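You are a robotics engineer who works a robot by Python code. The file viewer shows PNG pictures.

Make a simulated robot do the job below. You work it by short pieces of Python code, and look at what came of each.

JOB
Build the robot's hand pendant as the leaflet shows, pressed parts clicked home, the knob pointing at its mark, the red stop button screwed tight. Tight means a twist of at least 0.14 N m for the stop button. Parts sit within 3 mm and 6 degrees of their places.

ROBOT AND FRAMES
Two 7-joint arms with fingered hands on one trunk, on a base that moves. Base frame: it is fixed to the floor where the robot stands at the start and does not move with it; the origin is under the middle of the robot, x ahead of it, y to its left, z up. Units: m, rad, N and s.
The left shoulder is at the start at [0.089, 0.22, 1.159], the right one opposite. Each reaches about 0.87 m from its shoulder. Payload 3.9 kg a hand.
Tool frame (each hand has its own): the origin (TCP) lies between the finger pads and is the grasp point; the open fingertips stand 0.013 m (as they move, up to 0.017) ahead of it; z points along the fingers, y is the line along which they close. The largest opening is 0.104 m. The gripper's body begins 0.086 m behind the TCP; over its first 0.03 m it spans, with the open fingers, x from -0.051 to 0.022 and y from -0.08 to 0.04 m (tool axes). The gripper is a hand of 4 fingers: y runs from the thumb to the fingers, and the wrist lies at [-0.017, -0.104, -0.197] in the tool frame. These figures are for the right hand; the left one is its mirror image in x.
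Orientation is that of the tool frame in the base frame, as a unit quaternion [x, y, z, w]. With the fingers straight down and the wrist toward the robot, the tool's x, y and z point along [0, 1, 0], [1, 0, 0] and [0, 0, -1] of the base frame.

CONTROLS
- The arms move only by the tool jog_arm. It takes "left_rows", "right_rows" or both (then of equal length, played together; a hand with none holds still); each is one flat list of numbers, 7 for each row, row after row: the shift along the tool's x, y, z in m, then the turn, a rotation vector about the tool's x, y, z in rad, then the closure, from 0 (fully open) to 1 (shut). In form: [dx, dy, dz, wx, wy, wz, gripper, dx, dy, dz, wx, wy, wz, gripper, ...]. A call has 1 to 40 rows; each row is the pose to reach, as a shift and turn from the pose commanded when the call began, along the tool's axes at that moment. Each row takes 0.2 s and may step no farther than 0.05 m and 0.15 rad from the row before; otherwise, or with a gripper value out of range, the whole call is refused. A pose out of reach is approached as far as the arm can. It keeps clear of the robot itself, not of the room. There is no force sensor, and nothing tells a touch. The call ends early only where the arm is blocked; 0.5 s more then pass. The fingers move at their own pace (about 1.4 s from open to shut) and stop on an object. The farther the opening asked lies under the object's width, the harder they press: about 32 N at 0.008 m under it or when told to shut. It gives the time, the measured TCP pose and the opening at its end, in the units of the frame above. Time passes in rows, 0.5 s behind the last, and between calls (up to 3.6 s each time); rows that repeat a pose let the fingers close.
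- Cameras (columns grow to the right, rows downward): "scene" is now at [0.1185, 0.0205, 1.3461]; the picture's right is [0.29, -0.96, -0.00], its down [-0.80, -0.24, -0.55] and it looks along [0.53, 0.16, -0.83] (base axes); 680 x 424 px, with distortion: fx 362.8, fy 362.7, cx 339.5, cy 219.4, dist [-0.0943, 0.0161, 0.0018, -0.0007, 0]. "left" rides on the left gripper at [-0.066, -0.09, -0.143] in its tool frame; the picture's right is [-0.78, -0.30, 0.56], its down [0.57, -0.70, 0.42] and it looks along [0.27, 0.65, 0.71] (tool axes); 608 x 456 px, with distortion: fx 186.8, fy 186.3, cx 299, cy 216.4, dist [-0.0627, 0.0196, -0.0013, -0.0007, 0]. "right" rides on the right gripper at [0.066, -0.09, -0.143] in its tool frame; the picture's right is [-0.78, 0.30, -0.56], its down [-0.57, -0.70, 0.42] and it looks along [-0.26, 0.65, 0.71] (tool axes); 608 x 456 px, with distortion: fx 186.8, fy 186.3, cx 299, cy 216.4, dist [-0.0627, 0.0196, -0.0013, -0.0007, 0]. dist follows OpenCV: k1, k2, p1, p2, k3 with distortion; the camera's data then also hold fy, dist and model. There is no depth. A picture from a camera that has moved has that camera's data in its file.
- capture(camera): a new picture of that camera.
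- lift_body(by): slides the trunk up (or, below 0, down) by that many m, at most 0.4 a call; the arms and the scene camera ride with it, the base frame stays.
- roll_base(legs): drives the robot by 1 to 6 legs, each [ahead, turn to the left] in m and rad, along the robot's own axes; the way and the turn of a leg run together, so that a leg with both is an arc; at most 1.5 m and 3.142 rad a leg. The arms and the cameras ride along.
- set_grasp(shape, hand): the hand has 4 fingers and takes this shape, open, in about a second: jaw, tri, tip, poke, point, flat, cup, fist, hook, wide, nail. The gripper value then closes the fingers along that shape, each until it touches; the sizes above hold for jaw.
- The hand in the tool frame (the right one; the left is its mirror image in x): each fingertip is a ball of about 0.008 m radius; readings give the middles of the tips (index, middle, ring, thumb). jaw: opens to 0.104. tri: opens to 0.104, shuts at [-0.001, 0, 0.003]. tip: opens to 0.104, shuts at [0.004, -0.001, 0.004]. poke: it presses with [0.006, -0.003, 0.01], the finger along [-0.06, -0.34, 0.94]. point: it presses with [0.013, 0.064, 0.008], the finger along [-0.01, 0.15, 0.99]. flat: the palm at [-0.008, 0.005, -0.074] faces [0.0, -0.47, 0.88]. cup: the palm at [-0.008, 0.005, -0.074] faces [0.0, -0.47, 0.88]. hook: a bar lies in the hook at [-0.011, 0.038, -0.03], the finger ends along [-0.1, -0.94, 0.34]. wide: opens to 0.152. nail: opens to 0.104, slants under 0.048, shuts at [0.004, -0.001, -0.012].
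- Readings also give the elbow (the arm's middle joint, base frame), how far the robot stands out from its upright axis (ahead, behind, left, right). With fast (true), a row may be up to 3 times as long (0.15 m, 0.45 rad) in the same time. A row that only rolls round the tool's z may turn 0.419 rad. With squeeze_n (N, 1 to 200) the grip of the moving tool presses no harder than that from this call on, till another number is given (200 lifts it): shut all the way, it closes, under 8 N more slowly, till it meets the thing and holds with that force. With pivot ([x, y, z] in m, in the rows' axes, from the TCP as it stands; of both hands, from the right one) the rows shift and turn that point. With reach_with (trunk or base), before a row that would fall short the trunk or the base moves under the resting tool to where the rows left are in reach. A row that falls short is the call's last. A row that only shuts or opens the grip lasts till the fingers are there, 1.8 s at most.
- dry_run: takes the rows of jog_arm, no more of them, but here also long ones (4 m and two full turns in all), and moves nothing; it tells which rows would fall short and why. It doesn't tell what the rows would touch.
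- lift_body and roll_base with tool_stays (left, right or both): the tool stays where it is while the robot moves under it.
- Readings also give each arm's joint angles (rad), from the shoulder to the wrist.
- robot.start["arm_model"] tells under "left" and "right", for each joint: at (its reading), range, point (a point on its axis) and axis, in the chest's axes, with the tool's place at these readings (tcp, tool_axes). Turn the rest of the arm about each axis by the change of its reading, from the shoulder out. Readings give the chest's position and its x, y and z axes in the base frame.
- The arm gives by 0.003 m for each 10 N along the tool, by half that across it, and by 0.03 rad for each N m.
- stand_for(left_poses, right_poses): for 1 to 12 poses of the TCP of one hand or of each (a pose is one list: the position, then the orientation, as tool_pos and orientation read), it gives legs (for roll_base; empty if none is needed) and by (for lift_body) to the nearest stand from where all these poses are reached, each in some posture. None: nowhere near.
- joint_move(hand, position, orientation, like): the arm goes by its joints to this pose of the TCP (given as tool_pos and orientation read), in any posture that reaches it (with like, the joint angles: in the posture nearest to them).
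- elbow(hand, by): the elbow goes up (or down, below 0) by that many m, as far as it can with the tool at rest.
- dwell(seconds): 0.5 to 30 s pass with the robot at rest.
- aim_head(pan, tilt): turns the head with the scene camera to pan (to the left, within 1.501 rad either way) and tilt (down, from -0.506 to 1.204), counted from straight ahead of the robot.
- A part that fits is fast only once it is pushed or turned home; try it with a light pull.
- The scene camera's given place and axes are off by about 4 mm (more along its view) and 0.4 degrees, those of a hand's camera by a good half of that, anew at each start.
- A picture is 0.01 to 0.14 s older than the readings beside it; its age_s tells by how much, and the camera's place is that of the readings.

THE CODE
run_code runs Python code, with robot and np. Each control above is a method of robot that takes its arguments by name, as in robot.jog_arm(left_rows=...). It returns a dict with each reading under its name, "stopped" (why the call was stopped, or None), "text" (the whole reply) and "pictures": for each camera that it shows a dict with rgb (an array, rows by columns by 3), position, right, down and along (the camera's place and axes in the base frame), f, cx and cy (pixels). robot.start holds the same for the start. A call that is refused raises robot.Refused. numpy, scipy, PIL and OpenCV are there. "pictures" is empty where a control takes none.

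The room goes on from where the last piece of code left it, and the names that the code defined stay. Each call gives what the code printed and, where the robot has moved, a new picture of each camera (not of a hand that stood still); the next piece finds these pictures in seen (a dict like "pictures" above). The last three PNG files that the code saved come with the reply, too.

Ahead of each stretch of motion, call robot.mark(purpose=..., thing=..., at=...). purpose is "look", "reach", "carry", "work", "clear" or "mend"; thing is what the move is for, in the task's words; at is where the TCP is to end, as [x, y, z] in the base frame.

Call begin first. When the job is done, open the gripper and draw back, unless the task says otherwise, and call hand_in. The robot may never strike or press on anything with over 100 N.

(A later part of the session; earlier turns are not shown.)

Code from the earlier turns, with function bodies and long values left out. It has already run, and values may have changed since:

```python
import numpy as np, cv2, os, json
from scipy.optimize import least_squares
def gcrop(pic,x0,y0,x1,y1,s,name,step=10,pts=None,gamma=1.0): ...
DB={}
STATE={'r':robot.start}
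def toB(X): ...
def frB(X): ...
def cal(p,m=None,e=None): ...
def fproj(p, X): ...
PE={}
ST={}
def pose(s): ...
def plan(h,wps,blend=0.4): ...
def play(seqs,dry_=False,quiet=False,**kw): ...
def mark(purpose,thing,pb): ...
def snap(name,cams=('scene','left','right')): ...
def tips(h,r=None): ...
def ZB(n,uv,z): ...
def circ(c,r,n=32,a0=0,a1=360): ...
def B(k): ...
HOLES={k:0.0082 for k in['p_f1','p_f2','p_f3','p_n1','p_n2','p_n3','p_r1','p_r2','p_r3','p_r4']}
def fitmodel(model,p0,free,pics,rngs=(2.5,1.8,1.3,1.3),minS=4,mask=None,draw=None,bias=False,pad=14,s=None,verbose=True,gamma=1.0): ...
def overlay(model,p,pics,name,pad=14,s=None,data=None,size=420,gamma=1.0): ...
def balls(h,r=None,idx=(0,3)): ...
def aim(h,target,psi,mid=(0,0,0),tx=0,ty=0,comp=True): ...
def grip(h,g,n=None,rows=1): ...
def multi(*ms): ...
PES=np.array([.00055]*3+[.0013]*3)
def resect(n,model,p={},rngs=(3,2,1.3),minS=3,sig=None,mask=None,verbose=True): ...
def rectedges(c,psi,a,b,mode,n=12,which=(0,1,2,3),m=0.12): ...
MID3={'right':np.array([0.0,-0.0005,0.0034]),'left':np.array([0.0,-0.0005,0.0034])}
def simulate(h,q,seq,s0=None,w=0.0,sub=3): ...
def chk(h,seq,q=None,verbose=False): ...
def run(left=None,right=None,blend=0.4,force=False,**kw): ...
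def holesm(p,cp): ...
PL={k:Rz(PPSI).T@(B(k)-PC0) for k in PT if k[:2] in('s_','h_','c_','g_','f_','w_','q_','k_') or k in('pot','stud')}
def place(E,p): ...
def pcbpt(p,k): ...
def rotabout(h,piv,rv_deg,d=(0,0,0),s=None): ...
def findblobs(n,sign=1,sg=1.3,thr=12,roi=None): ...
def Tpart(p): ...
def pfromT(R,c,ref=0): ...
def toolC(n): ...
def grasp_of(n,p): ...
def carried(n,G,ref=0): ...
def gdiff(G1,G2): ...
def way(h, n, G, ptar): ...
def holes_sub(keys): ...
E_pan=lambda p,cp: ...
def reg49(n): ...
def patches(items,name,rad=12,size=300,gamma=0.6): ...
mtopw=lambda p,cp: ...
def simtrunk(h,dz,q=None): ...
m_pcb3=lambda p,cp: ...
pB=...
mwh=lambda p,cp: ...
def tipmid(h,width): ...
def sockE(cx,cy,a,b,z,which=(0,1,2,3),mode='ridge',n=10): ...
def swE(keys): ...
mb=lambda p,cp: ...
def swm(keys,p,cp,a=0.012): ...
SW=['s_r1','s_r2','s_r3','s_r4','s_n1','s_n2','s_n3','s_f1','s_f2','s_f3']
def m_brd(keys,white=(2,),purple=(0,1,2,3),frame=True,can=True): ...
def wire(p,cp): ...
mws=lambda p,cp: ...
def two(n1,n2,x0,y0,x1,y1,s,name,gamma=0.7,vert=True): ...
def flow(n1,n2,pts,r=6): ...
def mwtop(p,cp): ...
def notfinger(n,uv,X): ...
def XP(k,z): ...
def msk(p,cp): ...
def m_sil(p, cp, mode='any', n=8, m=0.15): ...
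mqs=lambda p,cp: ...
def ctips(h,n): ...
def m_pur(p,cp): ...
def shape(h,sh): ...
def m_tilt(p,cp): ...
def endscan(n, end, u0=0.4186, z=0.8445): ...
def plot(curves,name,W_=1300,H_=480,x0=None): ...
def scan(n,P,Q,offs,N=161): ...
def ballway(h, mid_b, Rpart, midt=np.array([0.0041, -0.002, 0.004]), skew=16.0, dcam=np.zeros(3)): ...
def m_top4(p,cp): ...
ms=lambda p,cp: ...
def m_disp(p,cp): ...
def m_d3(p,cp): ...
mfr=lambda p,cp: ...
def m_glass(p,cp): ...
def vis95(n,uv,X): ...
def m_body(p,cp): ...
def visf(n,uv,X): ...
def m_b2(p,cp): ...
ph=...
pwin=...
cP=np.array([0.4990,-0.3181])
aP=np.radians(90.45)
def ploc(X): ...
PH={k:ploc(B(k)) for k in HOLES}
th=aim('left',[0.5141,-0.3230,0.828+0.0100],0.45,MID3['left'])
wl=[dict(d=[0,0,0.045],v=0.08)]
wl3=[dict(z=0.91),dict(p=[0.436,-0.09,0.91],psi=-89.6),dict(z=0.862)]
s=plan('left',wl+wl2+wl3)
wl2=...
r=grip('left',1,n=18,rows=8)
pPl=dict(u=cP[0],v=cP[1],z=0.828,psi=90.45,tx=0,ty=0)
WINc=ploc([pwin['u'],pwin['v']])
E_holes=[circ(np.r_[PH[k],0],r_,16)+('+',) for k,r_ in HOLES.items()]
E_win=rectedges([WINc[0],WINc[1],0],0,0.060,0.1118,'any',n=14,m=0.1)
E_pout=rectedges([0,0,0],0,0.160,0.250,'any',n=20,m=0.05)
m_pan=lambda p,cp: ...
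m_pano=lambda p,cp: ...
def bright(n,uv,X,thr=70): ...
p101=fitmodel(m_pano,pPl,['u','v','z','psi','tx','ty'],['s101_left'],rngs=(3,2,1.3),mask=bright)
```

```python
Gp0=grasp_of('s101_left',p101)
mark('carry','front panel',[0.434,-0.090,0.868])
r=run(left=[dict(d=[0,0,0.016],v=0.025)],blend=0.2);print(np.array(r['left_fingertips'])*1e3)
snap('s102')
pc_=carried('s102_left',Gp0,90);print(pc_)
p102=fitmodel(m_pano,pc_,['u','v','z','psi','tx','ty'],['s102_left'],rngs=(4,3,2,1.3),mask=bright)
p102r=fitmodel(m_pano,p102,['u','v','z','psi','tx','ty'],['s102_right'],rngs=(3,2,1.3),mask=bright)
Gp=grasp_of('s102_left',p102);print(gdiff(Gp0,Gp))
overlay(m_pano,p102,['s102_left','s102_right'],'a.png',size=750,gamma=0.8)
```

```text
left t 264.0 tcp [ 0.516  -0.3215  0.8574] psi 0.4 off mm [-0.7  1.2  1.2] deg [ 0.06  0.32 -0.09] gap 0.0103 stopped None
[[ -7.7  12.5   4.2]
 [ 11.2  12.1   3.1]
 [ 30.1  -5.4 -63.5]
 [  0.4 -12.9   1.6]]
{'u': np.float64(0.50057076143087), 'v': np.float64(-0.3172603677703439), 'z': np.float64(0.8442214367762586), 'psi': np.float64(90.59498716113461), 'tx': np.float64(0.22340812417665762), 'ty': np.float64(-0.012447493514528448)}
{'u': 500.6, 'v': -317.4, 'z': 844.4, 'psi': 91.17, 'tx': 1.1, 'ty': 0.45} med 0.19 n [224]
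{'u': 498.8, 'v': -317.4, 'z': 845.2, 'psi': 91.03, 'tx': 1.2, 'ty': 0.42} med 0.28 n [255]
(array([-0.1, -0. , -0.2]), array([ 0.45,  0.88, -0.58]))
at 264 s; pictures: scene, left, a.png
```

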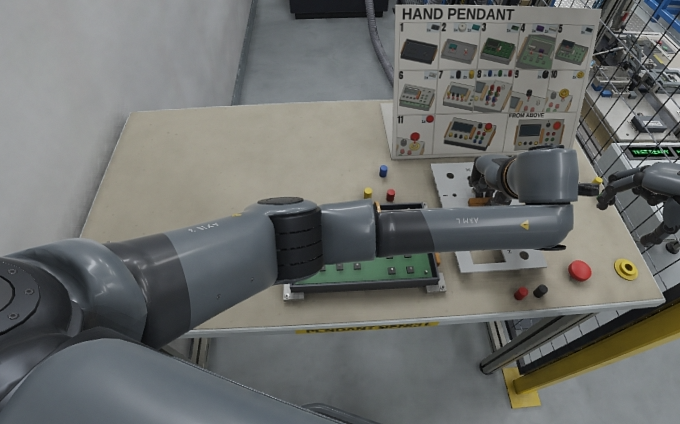

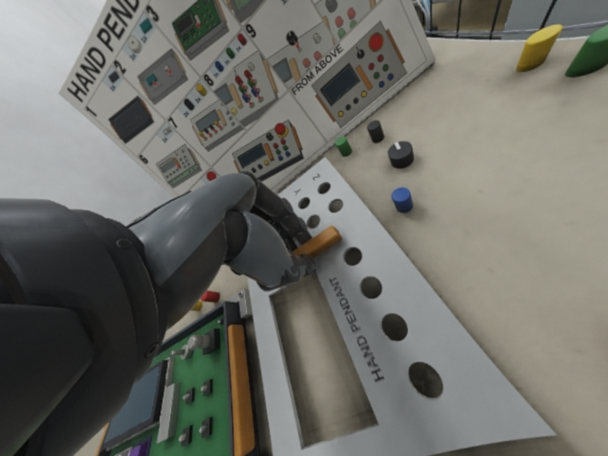

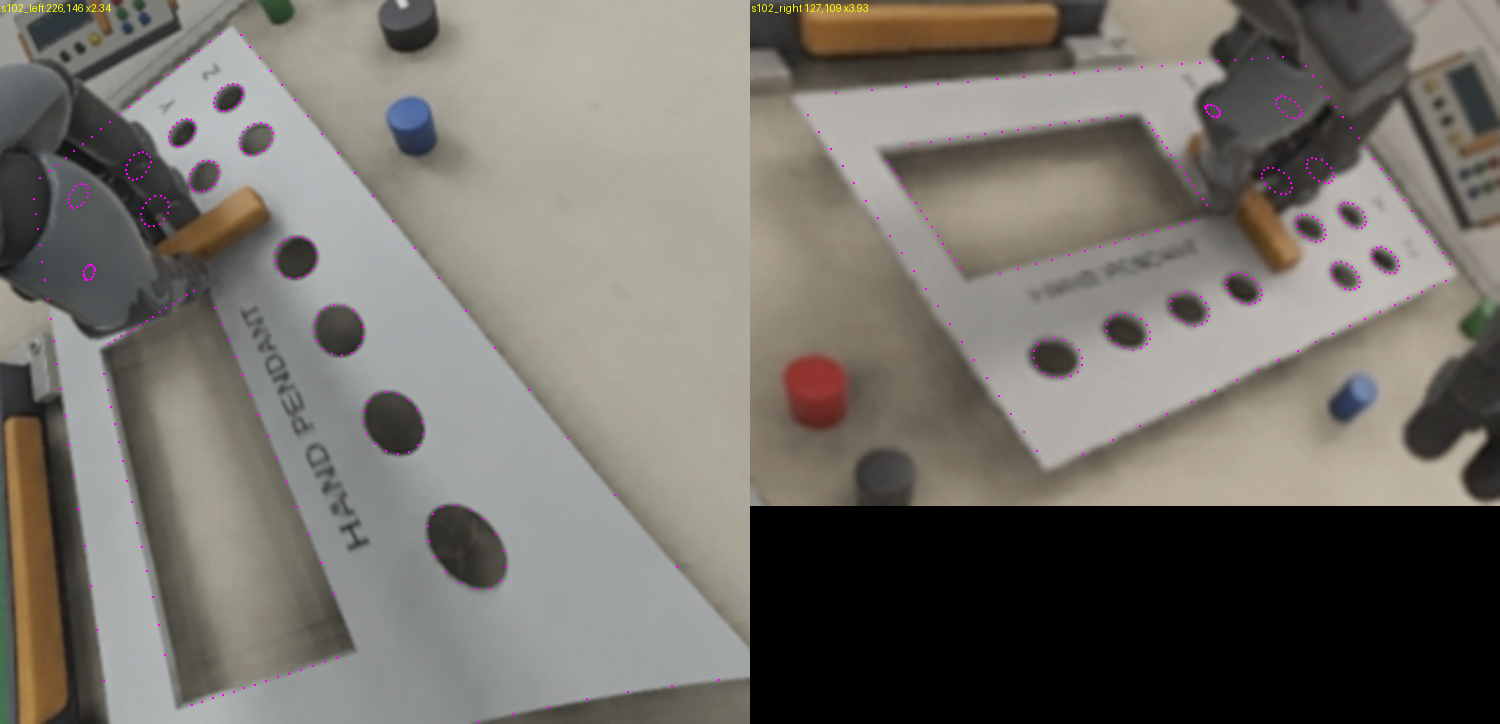

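```python
pPT=dict(u=pB['u']+0.0002,v=pB['v']-0.0001,z=0.879,psi=0.45,tx=0,ty=0)
w=way('left','s102_left',Gp,pPT);w['p']=w['p']+[0,0,-0.003];print(w)
wl=[dict(d=[-0.004,0,0.04],v=0.08),dict(p=[0.495,-0.29,0.908],psi=-8,v=0.12),dict(p=w['p']+[0,0,0.018],psi=w['psi'],tx=w['tx'],ty=w['ty'],v=0.12,w=0.45),dict(p=w['p'],v=0.04)]
s=plan('left',wl,0.6);print(len(s),chk('left',s))
o=simulate('left',np.array(STATE['r']['left_joint angles']),s,sub=2);mn=1;umin=1;umax=0
gx,gy=np.meshgrid(np.linspace(-0.08,0.08,9),np.linspace(-0.125,0.125,11));L=np.c_[gx.ravel(),gy.ravel(),0*gx.ravel()]
for x,(qq,e,el,wr_) in zip(s,o):
    p,R=pose(x);Xp=toB(p+(R@Gp[1])+L@(R@Gp[0]).T);umin=min(umin,Xp[:,0].min());umax=max(umax,Xp[:,0].max())
    for t in np.linspace(0,1,8):mn=min(mn,np.linalg.norm(Xp-(el+(wr_-el)*t),axis=1).min()-(0.075-0.02*t))
print('forearm gap',mn,'u range',umin,umax);print({k:v for k,v in STATE['r'].items() if 'stand' in k or 'out' in k})
```

```text
{'p': array([ 0.4383, -0.0907,  0.888 ]), 'psi': np.float64(-90.26474238140072), 'tx': np.float64(-0.43733747842523346), 'ty': np.float64(-1.107055817613752)}
26 {'wall': 0.078, 'fence': 0.239, 'elbow_bench': 0.076, 'j6': -1.688, 'lim': 0.201}
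forearm gap 0.11943141172460632 u range 0.31634011050493904 0.6280177260275922
{"left joints allow a turn about the tool's z of": [2.269, -0.524], 'stands out': [0.647, 0.235, 0.292, 0.556]}
at 264 s; pictures: none, as the robot has not moved
```

```python
mark('carry','front panel',w['p'])
wr=[dict(t=3.2),dict(p=[0.355,-0.375,0.925],psi=25,g=1-0.04/0.104,v=0.12)]
r=run(left=wl,right=wr,blend=0.6);print(np.array(r['left_fingertips'])*1e3)
snap('s103')
pc_=carried('s103_left',Gp,0);print(pc_)
p103=fitmodel(m_pano,pc_,['u','v','z','psi','tx','ty'],['s103_left'],rngs=(4,3,2,1.3),mask=bright)
Gp2=grasp_of('s103_left',p103);print(gdiff(Gp,Gp2))
overlay(m_pano,p103,['s103_left','s103_right','s103_scene'],'a.png',size=620,gamma=0.8,pad=25)
```

```text
left t 269.5 tcp [ 0.4366 -0.0913  0.8906] psi -90.5 off mm [-1.7 -0.6  2.6] deg [-0.03  0.15 -0.27] gap 0.0105 stopped None
right t 269.5 tcp [ 0.3542 -0.3753  0.9278] psi 25.1 off mm [-0.8 -0.3  2.8] deg [ 0.58 -0.23  0.06] gap 0.0406 stopped None
[[ -7.7  12.5   4.2]
 [ 11.2  12.1   3.1]
 [ 30.1  -4.  -64.2]
 [  0.4 -12.9   1.6]]
{'u': np.float64(0.4405723469464349), 'v': np.float64(-0.07559696515472716), 'z': np.float64(0.8768910493677162), 'psi': np.float64(0.30763120448781933), 'tx': np.float64(-0.31816414021184153), 'ty': np.float64(0.23207685885908827)}
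{'u': 441.0, 'v': -75.5, 'z': 876.8, 'psi': -0.13, 'tx': 0.2, 'ty': 0.39} med 0.13 n [217]
(array([ 0.4, -0.1,  0.1]), array([ 0.53, -0.17,  0.43]))
at 269 s; pictures: scene, right, left, a.png
```

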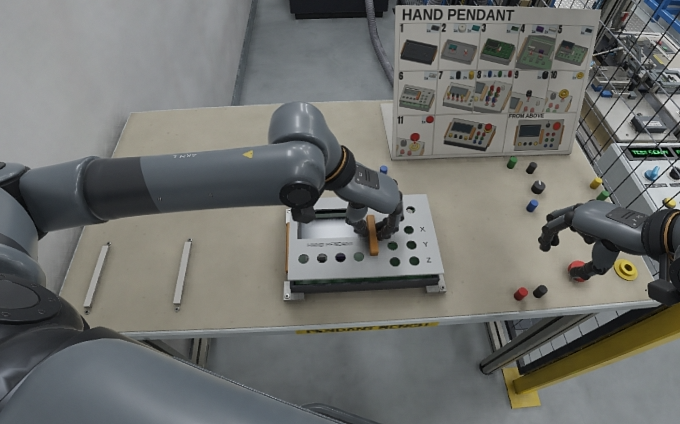

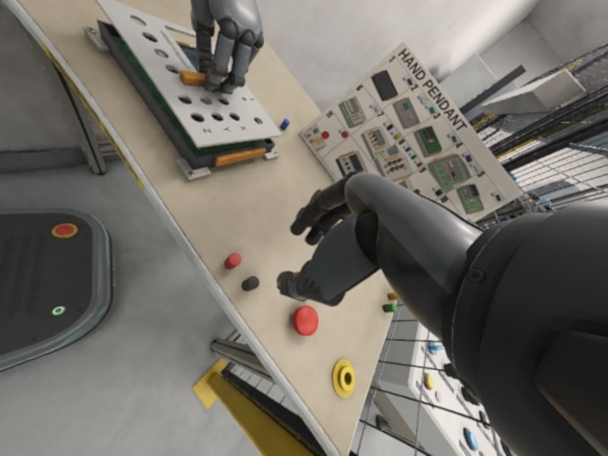

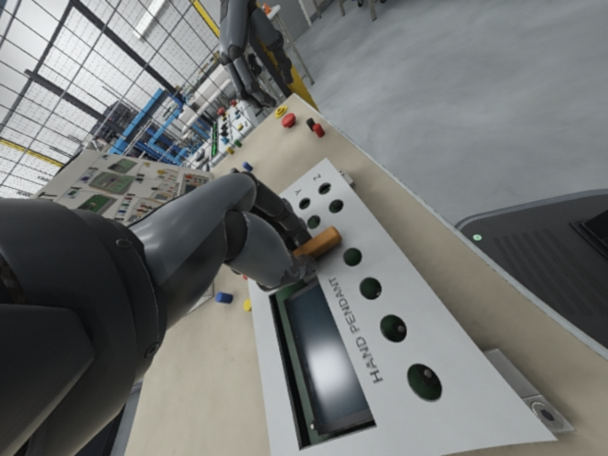

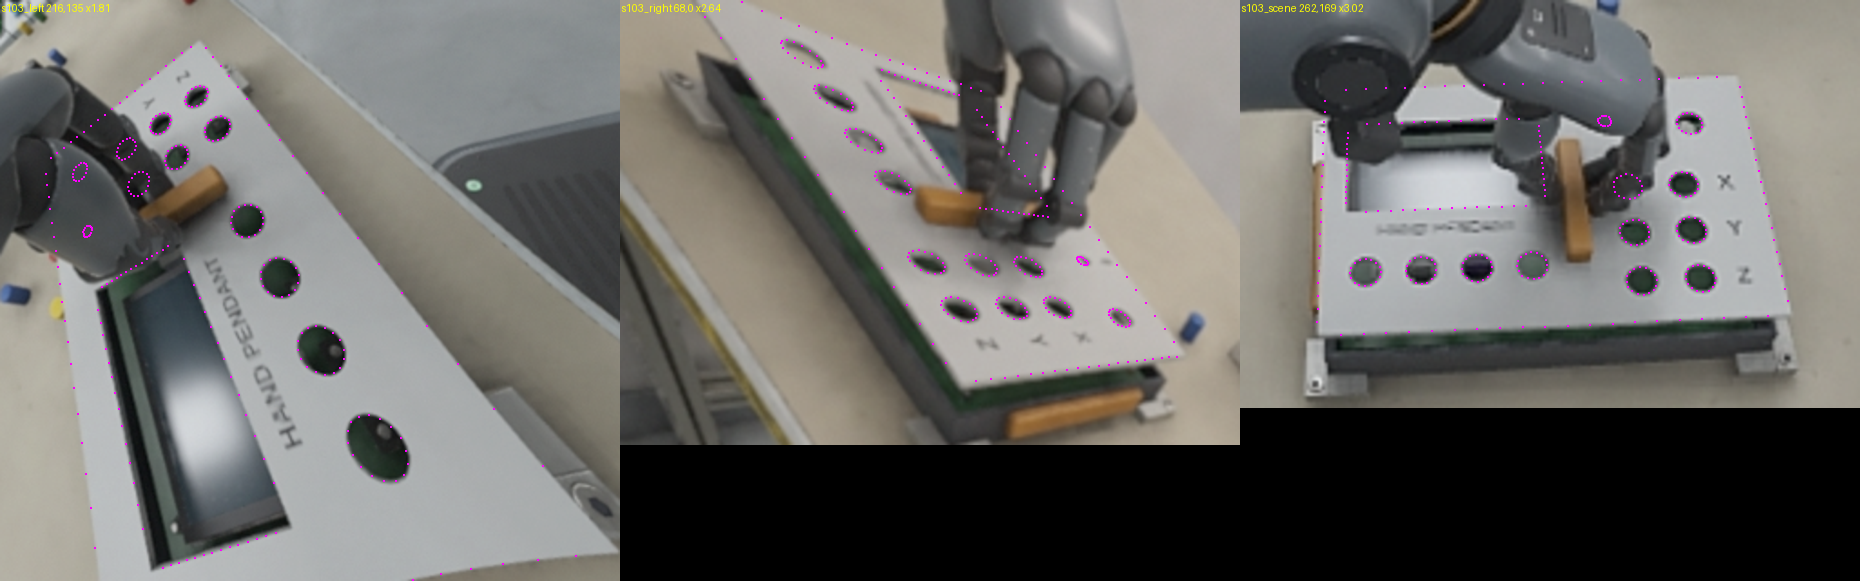

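```python
REF=['s98_left','s80_left','s91_right','s95_right','s83_right','s92_scene','s91_left']
snapn='s92_scene'
for n in REF:
    if n in('s92_scene',):resect(n,m_brd(SW,white=(),purple=(),frame=True),pB,rngs=(3,2,1.3))
ptr=dict(u=0.4414,v=-0.0746,z=0.851,psi=0.4,a=0.160,b=0.250,h=0.029,t=0.0035)
def m_tray(p,cp):
    return rectedges([p['u'],p['v'],p['z']],p['psi'],p['a'],p['b'],'any',n=24,m=0.04)+rectedges([p['u'],p['v'],p['z']],p['psi'],p['a']-2*p['t'],p['b']-2*p['t'],'any',n=24,m=0.04)
def m_ridge(p,cp):return rectedges([p['u'],p['v'],p['z']],p['psi'],p['a'],p['b'],'ridge',n=24,m=0.04)
pr=fitmodel(m_ridge,dict(ptr,a=0.1565,b=0.2465),['u','v','z','psi','a','b'],REF,rngs=(2.5,1.8,1.3),minS=2)
overlay(m_ridge,pr,['s98_left','s91_right','s95_right','s92_scene','s83_right','s80_left'],'a.png',size=600,gamma=0.6,pad=30)
```

```text
resect s92_scene [  0.1 -17.4  -0.2 -25.8   0.4  -2.6] n 235 med 0.10
{'u': 441.7, 'v': -74.6, 'z': 851.1, 'psi': 0.46, 'a': 154.5, 'b': 245.6, 'h': 29.0, 't': 3.5} med 0.23 n [78, 66, 31, 79, 36, 86, 67]
at 269 s; pictures: a.png
```

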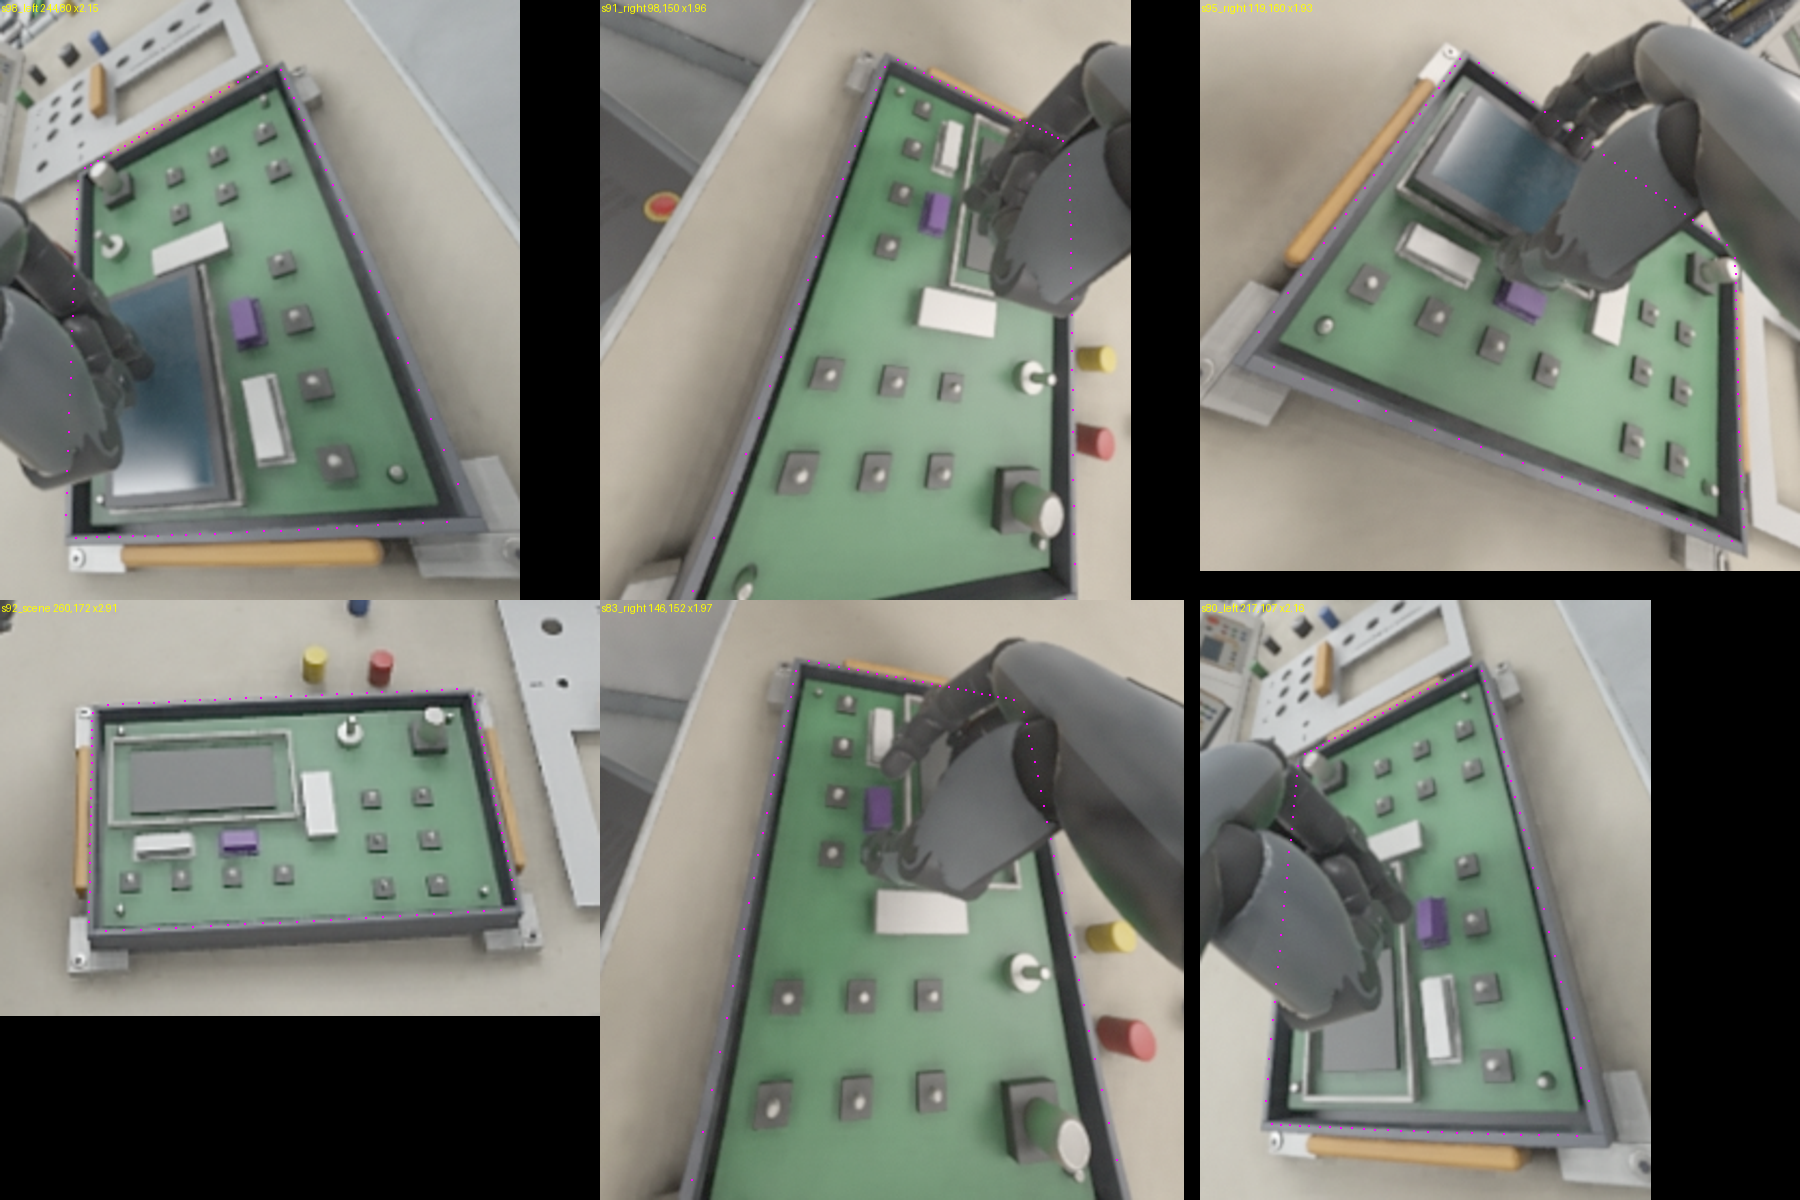

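```python
def transfer(n,ref,uvs,zs,r=6):
    uvs=np.array(uvs,float);X=np.array([ZB(ref,np.array([q]),z) for q,z in zip(uvs,zs)]).reshape(-1,3)
    d=flow(ref,n,uvs,r);tg=uvs+d;e0=PE.get(ref,np.zeros(6))
    f=least_squares(lambda y:np.r_[(fproj(cal(DB[n],None,y*1e-3),frB(X))-tg).ravel()/0.15,(y*1e-3-e0)/PES],e0*1e3,loss='soft_l1');PE[n]=f.x*1e-3
    print('transfer',n,np.round(f.x,1),'res',np.round(f.fun[:-6].reshape(-1,2)*0.15,2).tolist())
def resect_pts(n,X,uv,w=0.25):
    f=least_squares(lambda y:np.r_[(fproj(cal(DB[n],None,y*1e-3),frB(np.array(X)))-np.array(uv)).ravel()/w,y*1e-3/(PES*1.5)],np.zeros(6),loss='soft_l1');PE[n]=f.x*1e-3
    print('pts',n,np.round(f.x,1),'res',np.round(f.fun[:-6].reshape(-1,2)*w,2).tolist())
PE['s92_scene']=PE['s91_scene'].copy();resect('s92_scene',m_brd(SW,white=(),purple=(),frame=True),pB,rngs=(1.5,1.3),sig=PES*0.7)
JUV=[(286,295),(302,297),(441,289),(428,290),(178,306),(87,310)];JZ=[0.835,0.828,0.835,0.828,0.822,0.822]
transfer('s103_scene','s92_scene',JUV,JZ,5)
ps_=fitmodel(m_pano,p103,['u','v','psi'],['s103_scene'],rngs=(2,1.3),mask=bright)
def bpt(k,z=None):
    x=PL[k].copy()
    if z is not None:x[2]=z
    return pcbpt(pB,x)
patches([('s103_left',bpt('s_r4')),('s103_left',bpt('s_r3')),('s103_left',bpt('h_fl',0.006)),('s103_scene',bpt('stud'))],'a.png',rad=12,size=375,gamma=0.5)
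patches([('s98_left',bpt('s_r4')),('s98_left',bpt('s_r3')),('s98_left',bpt('h_fl',0.006)),('s92_scene',bpt('stud'))],'b.png',rad=12,size=375,gamma=0.5)
```

```text
resect s92_scene [ 0.1 -0.8 -0.1 -0.1  0.6 -3.4] n 238 med 0.19
transfer s103_scene [ 0.3 -0.7  0.  -0.3  0.2 -3.1] res [[0.09, 0.1], [0.19, -0.35], [-0.07, 0.11], [-0.07, -0.05], [0.03, 0.04], [-0.1, -0.02]]
{'u': 442.2, 'v': -76.1, 'z': 876.8, 'psi': 0.01, 'tx': 0.2, 'ty': 0.39} med 0.19 n [270]
at 269 s; pictures: a.png, b.png
```

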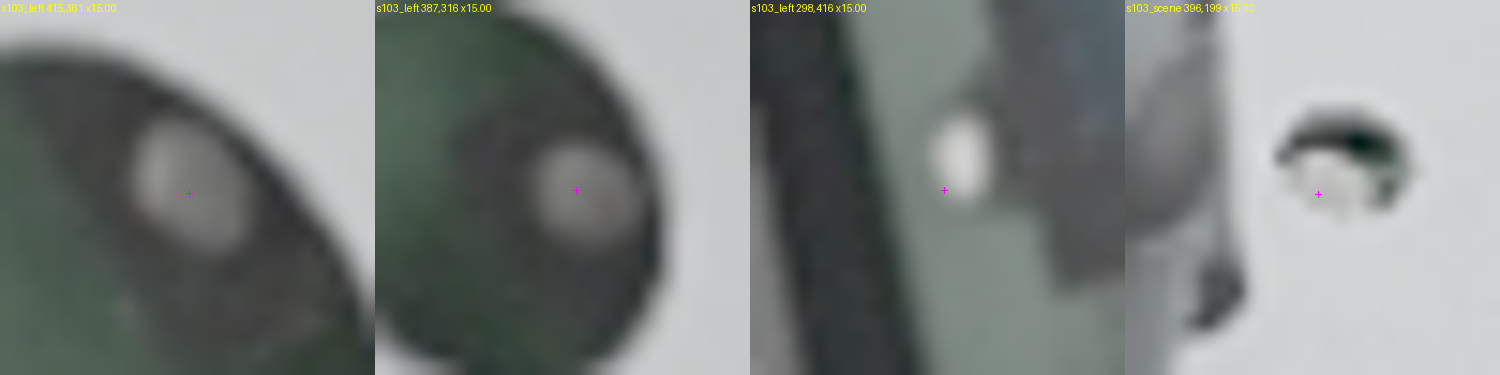

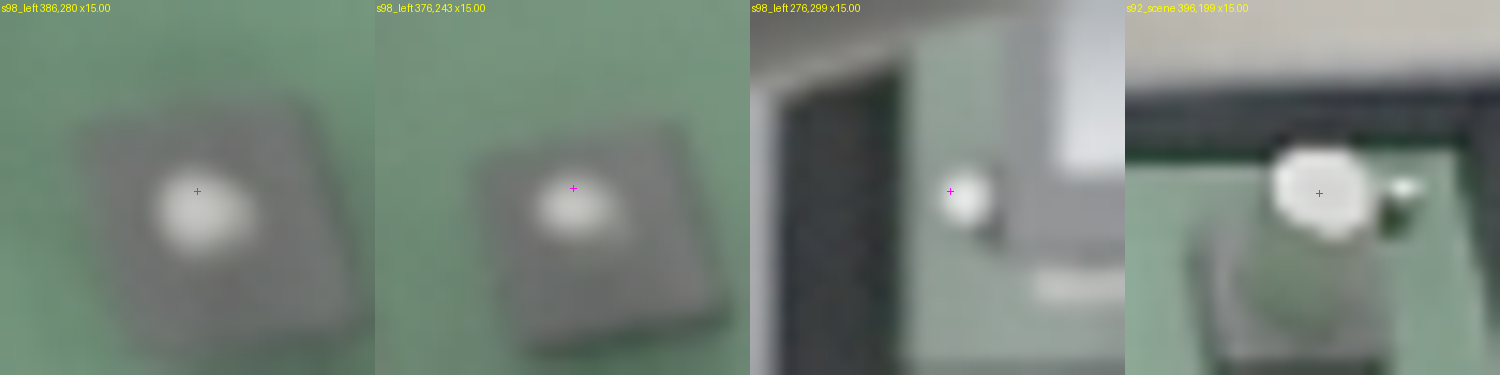

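```python
cur=dict(p103,u=0.4413,v=-0.0756,psi=-0.06)
def panway(h,n,cur,tar):
    return way(h,n,grasp_of(n,cur),tar)
w=panway('left','s103_left',cur,dict(pPT,z=0.8680));print(w,ST['left'])
mark('carry','front panel',w['p']+[0,0,-0.014])
r=run(left=[dict(p=w['p']+[0,0,0.0075],psi=w['psi'],tx=w['tx'],ty=w['ty'],t=0.4),dict(p=w['p'],v=0.015)],blend=0.2)
snap('s104')
transfer('s104_scene','s92_scene',JUV,JZ,5)
p104=fitmodel(m_pano,carried('s104_left',Gp2,0),['u','v','z','psi','tx','ty'],['s104_left'],rngs=(3,2,1.3),mask=bright)
print(gdiff(Gp2,grasp_of('s104_left',p104)))
ps_=fitmodel(m_pano,p104,['u','v','psi'],['s104_scene'],rngs=(2,1.3),mask=bright)
patches([('s104_left',bpt('s_r4')),('s104_left',bpt('s_r3')),('s104_left',bpt('s_r2')),('s104_left',bpt('h_fl',0.006))],'a.png',rad=12,size=375,gamma=0.5)
patches([('s104_scene',bpt('stud')),('s104_right',bpt('stud')),('s104_right',bpt('pot')),('s104_scene',bpt('pot'))],'b.png',rad=12,size=375,gamma=0.8)
```

```text
{'p': array([ 0.4385, -0.0897,  0.8793]), 'psi': np.float64(-89.75845277622638), 'tx': np.float64(-0.638829175229148), 'ty': np.float64(-0.7119647466460371)} [  0.4383  -0.0907   0.888  -90.2647  -0.4373  -1.1071   1.    ]
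left t 271.1 tcp [ 0.4392 -0.0889  0.8816] psi -90.1 off mm [0.7 0.9 2.3] deg [ 0.2   0.07 -0.32] gap 0.0105 stopped None
transfer s104_scene [ 0.3 -0.8  0.  -0.1  0.2 -3.5] res [[0.07, 0.13], [0.19, -0.27], [-0.03, 0.05], [-0.1, -0.02], [0.02, -0.0], [-0.09, 0.01]]
{'u': 442.4, 'v': -73.2, 'z': 868.0, 'psi': 0.38, 'tx': 0.22, 'ty': -0.08} med 0.11 n [220]
(array([-0., -0., -0.]), array([-0.02,  0.01, -0.02]))
{'u': 442.9, 'v': -74.4, 'z': 868.0, 'psi': 0.59, 'tx': 0.22, 'ty': -0.08} med 0.12 n [262]
at 271 s; pictures: scene, left, a.png, b.png
```

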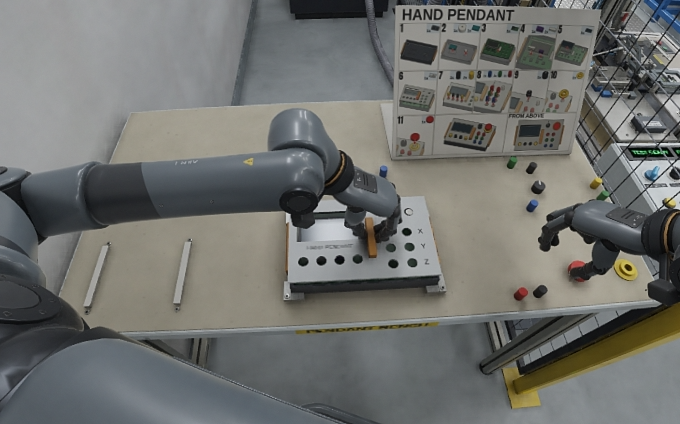

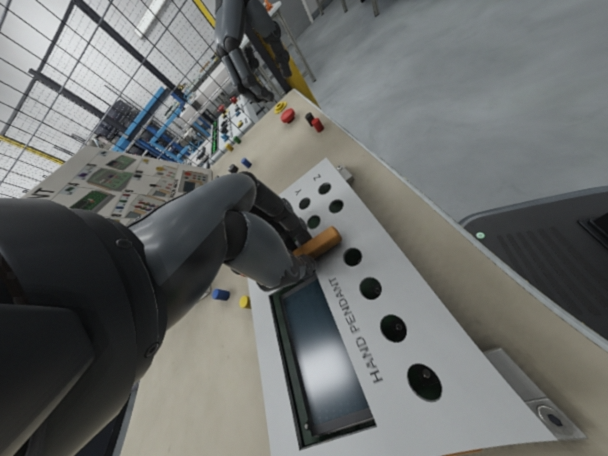

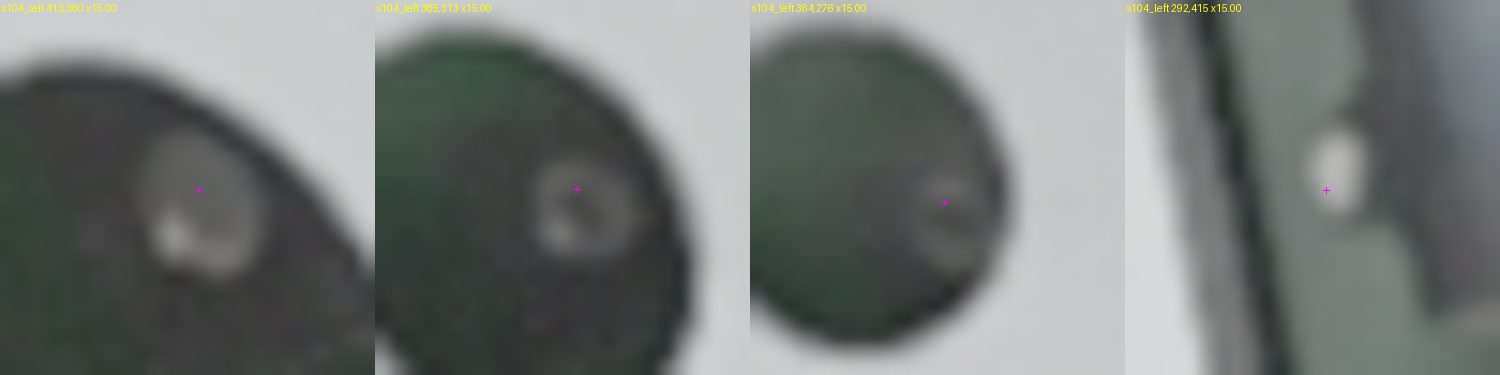

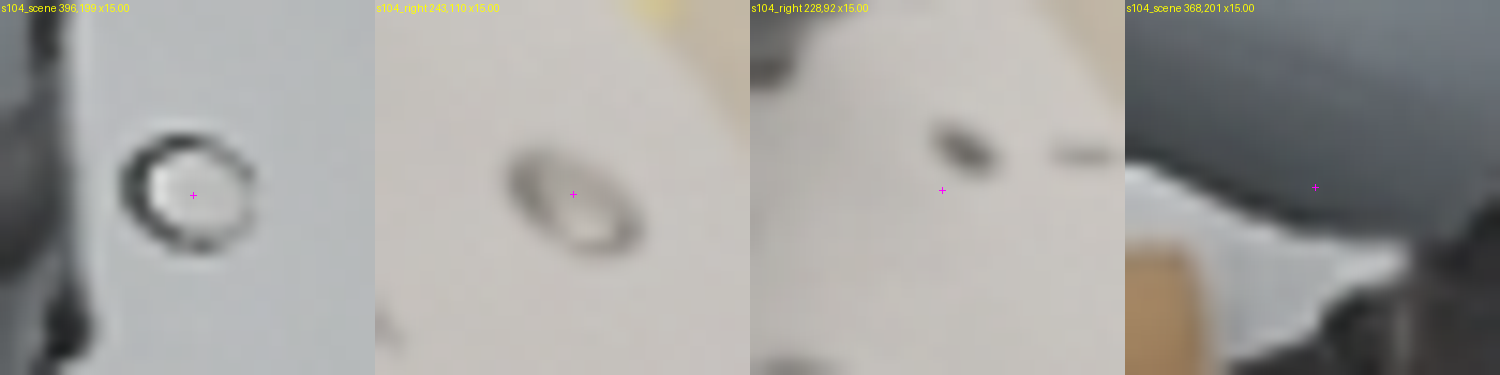

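```python
r=run(left=[dict(d=[-0.0006,-0.0007,-0.001],t=0.3),dict(d=[0,0,-0.0095],v=0.012)],blend=0.2)
snap('s105')
transfer('s105_scene','s92_scene',JUV,JZ,5)
p105=fitmodel(m_pano,carried('s105_left',Gp2,0),['u','v','z','psi','tx','ty'],['s105_left'],rngs=(3,2,1.3),mask=bright)
print(gdiff(Gp2,grasp_of('s105_left',p105)))
ps_=fitmodel(m_pano,p105,['u','v','psi'],['s105_scene'],rngs=(2,1.3),mask=bright)
patches([('s105_left',bpt('s_r4')),('s105_left',bpt('s_r3')),('s105_scene',bpt('stud')),('s105_right',bpt('pot'))],'a.png',rad=12,size=375,gamma=0.7)
gcrop(DB['s105_right'],70,0,300,190,5,'b.png',gamma=0.7,step=20)
```

```text
left t 272.9 tcp [ 0.4366 -0.0893  0.8701] psi -90.1 off mm [-1.2  1.1  1.3] deg [ 0.2   0.07 -0.32] gap 0.0105 stopped None
transfer s105_scene [ 0.3 -0.8  0.  -0.1  0.2 -3.4] res [[0.05, 0.1], [0.26, -0.34], [-0.07, 0.05], [-0.06, -0.01], [0.03, 0.02], [-0.09, 0.0]]
{'u': 441.0, 'v': -73.9, 'z': 855.7, 'psi': 0.36, 'tx': 0.17, 'ty': -0.02} med 0.11 n [228]
(array([-0., -0.,  0.]), array([ 0.02, -0.04, -0.02]))
{'u': 442.3, 'v': -75.4, 'z': 855.7, 'psi': 0.51, 'tx': 0.17, 'ty': -0.02} med 0.18 n [256]
at 273 s; pictures: scene, left, a.png, b.png
```

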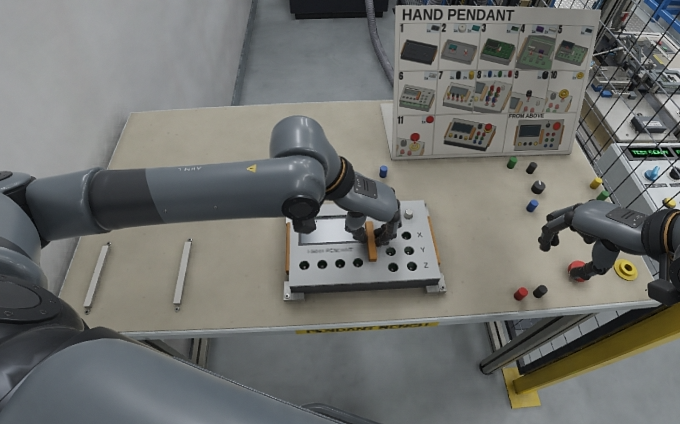

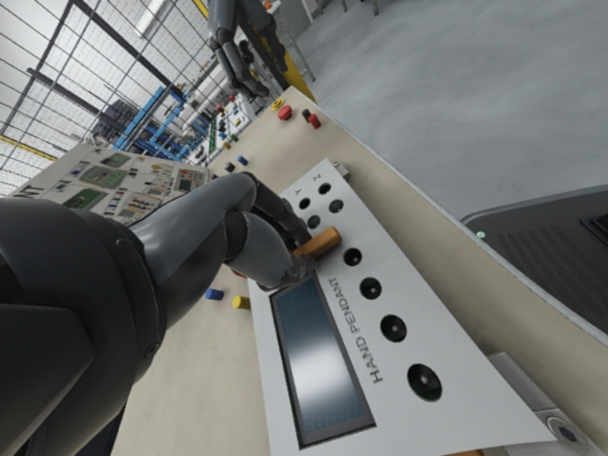

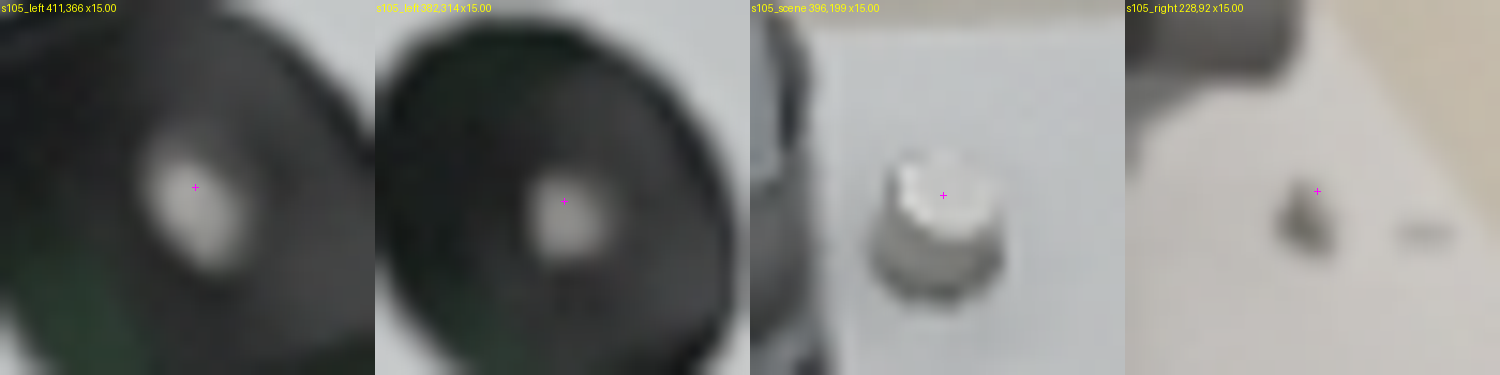

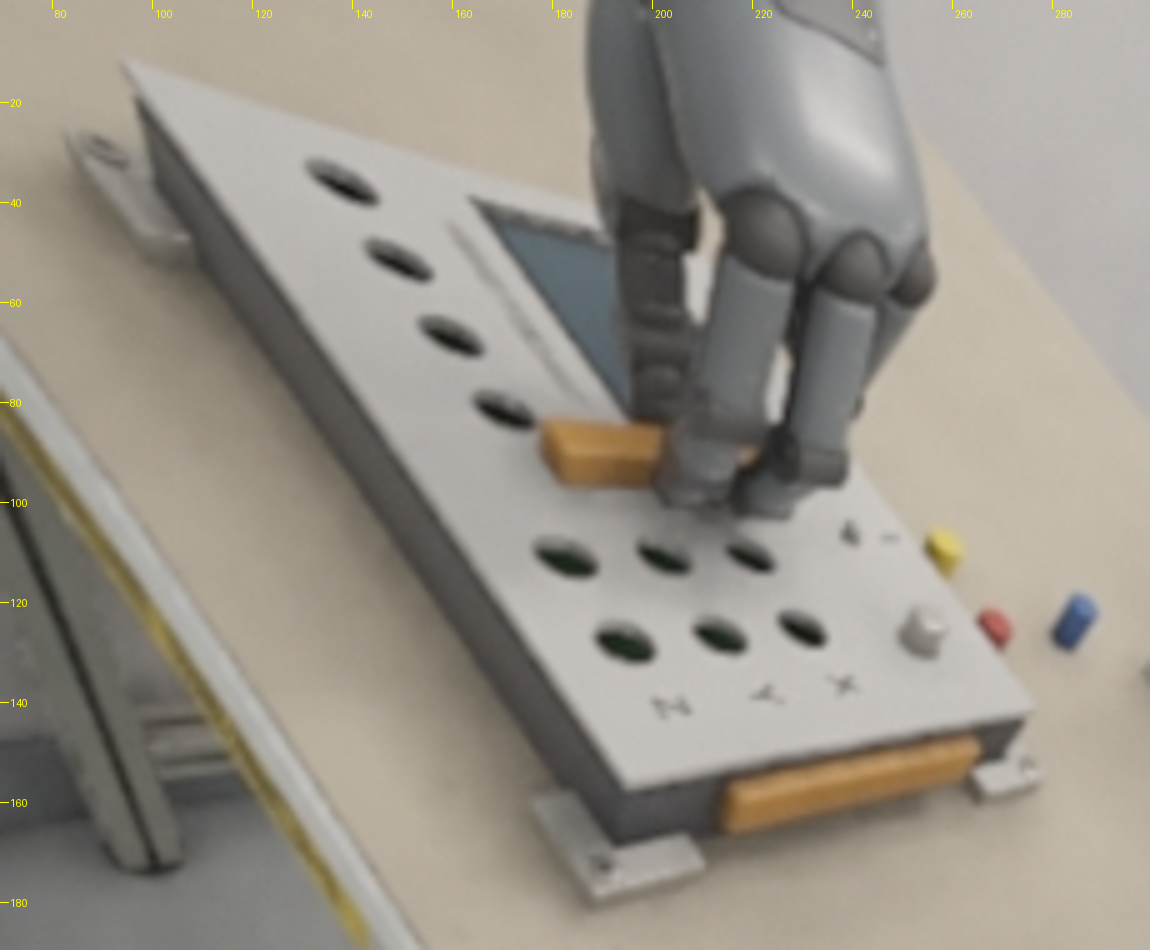

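```python
mark('work','front panel',ST['left'][:3]+[0,0,-0.007])
r=run(left=[dict(d=[0,0,-0.007],v=0.01)],blend=0.2);print(np.array(r['left_fingertips'])*1e3)
def panmeas(nm,ref):
    snap(nm);transfer(nm+'_scene','s92_scene',JUV,JZ,5)
    p=fitmodel(m_pano,ref,['u','v','z','psi','tx','ty'],[nm+'_left'],rngs=(3,2,1.3),mask=bright)
    print(gdiff(Gp2,grasp_of(nm+'_left',p)))
    fitmodel(m_pano,dict(ref,u=0.4416,v=-0.0748),['z','psi','tx','ty'],[nm+'_scene'],rngs=(2,1.3),mask=bright)
    fitmodel(m_pano,dict(ref,u=0.4416,v=-0.0748),['z','psi','tx','ty'],[nm+'_right'],rngs=(2,1.3),mask=bright)
    return p
for n in['s105_scene','s105_right']:fitmodel(m_pano,dict(p105,u=0.4416,v=-0.0748),['z','psi','tx','ty'],[n],rngs=(2,1.3),mask=bright)
p106=panmeas('s106',dict(p105,z=0.854))
gcrop(DB['s106_right'],70,0,300,190,5,'b.png',gamma=0.7,step=20)
gcrop(DB['s106_left'],255,255,400,456,5,'a.png',gamma=0.7,step=20)
```

```text
left t 274.1 tcp [ 0.4368 -0.0906  0.8659] psi -90.1 off mm [-1.  -0.2  4.1] deg [-0.04 -0.   -0.32] gap 0.0095 stopped None
[[ -7.7  12.5   4.2]
 [ 11.2  12.1   3.1]
 [ 30.1  -4.  -64.2]
 [  0.1 -13.3   3.5]]
{'u': 441.6, 'v': -74.8, 'z': 857.3, 'psi': 0.58, 'tx': -0.03, 'ty': -0.45} med 0.19 n [261]
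{'u': 441.6, 'v': -74.8, 'z': 857.3, 'psi': 0.19, 'tx': 0.18, 'ty': -0.15} med 0.18 n [268]
transfer s106_scene [ 0.3 -0.8 -0.1 -0.2  0.2 -3.3] res [[0.11, 0.11], [0.15, -0.27], [-0.06, 0.06], [-0.04, -0.02], [-0.02, -0.01], [-0.07, 0.01]]
{'u': 441.3, 'v': -74.7, 'z': 853.2, 'psi': 0.4, 'tx': 0.04, 'ty': -0.12} med 0.10 n [220]
(array([-0.1, -0.5, -0.1]), array([-0.03, -0.1 , -0.05]))
{'u': 441.6, 'v': -74.8, 'z': 853.9, 'psi': 0.58, 'tx': -0.21, 'ty': -0.26} med 0.21 n [262]
{'u': 441.6, 'v': -74.8, 'z': 853.8, 'psi': 0.24, 'tx': 0.12, 'ty': -0.1} med 0.20 n [268]
at 274 s; pictures: scene, left, b.png, a.png
```

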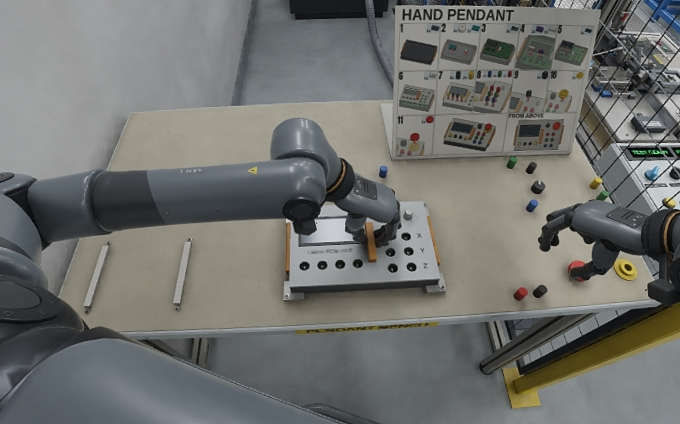

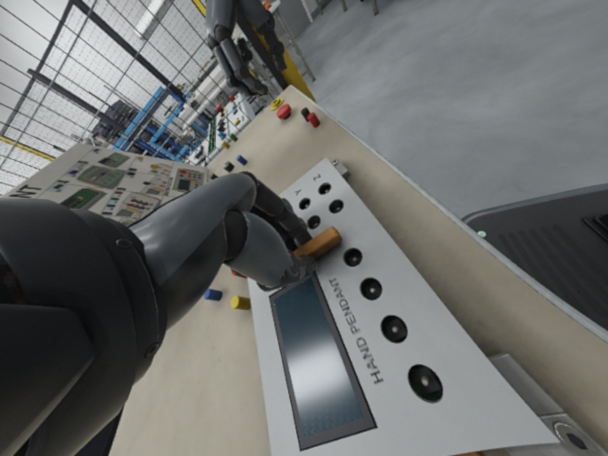

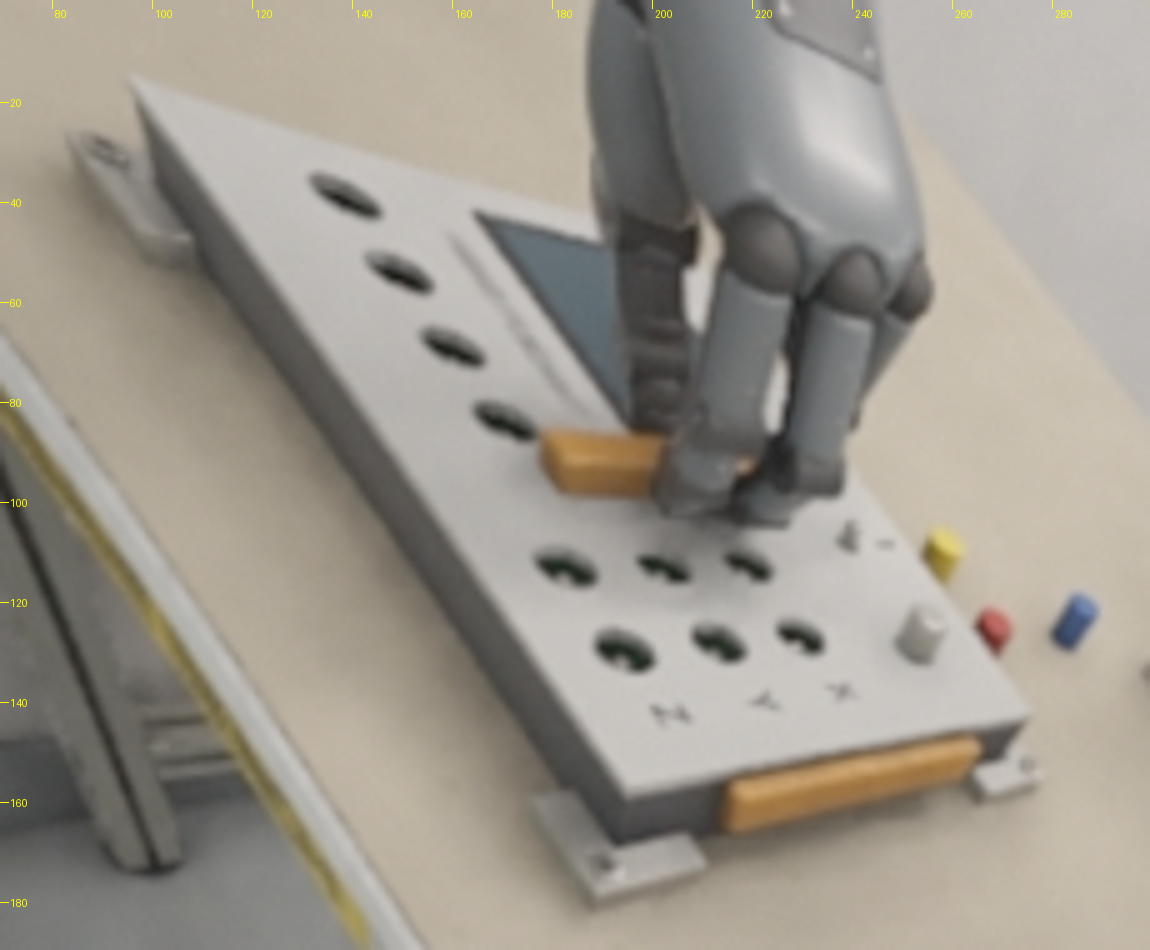

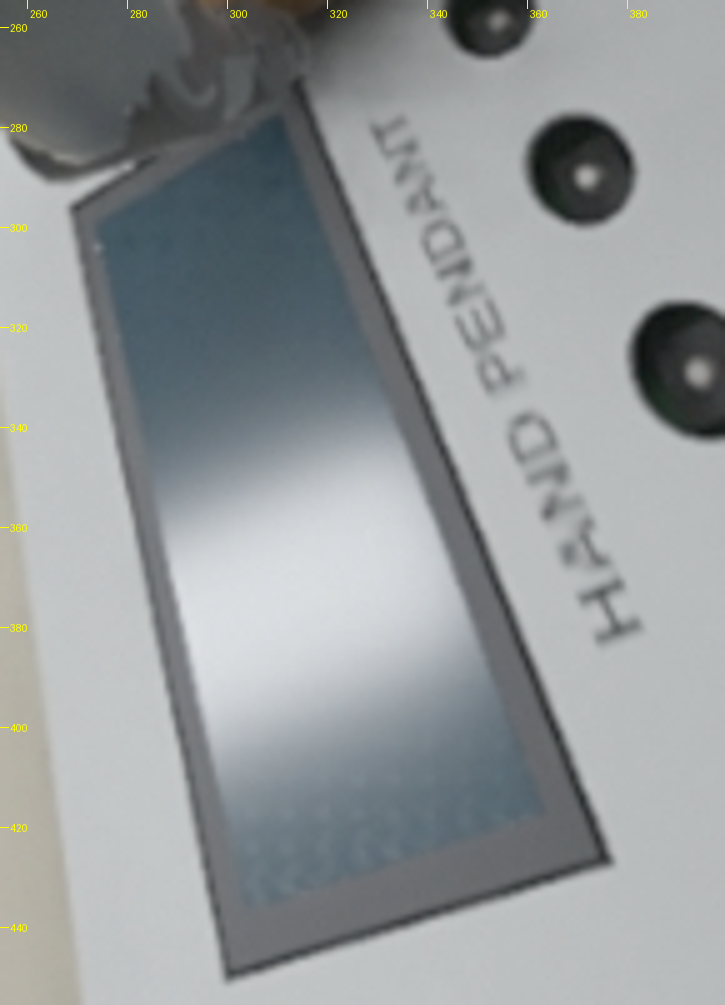

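```python
r=run(left=[dict(d=[0,0.001,-0.008],v=0.012)],blend=0.2);print(np.array(r['left_fingertips'])*1e3)
p107=panmeas('s107',dict(p105,z=0.854))
print(flow('s106_right','s107_right',[(194,156),(273,143),(193,129),(230,127),(138,38),(190,171),(265,156),(240,157)],5).round(2).tolist())
```

```text
left t 275.4 tcp [ 0.4368 -0.0906  0.8656] psi -90.1 off mm [-1.1 -1.2 11.8] deg [ 0.12 -0.38 -0.32] gap 0.0097 stopped None
[[ -8.   11.9   3. ]
 [ 11.2  12.1   3.1]
 [ 30.1  -4.  -64.2]
 [  0.1 -13.3   3.5]]
transfer s107_scene [ 0.2 -0.8  0.  -0.1  0.4 -3.2] res [[0.15, 0.22], [0.04, -0.34], [-0.01, -0.02], [-0.1, 0.02], [0.0, 0.12], [-0.05, -0.09]]
{'u': 441.2, 'v': -74.8, 'z': 852.9, 'psi': 0.35, 'tx': 0.03, 'ty': -0.08} med 0.10 n [226]
(array([-0.1, -0.4, -0.3]), array([-0.08, -0.46, -0.03]))
{'u': 441.6, 'v': -74.8, 'z': 853.8, 'psi': 0.59, 'tx': -0.19, 'ty': -0.15} med 0.20 n [263]
{'u': 441.6, 'v': -74.8, 'z': 852.8, 'psi': 0.3, 'tx': 0.16, 'ty': -0.12} med 0.22 n [267]
[[0.9800000190734863, 0.5400000214576721], [0.33000001311302185, 0.6399999856948853], [0.9700000286102295, 0.800000011920929], [0.6499999761581421, 0.7099999785423279], [1.0700000524520874, 0.8999999761581421], [1.0, 0.5400000214576721], [0.5199999809265137, 0.5099999904632568], [8.430000305175781, -0.9200000166893005]]
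at 275 s; pictures: scene
```

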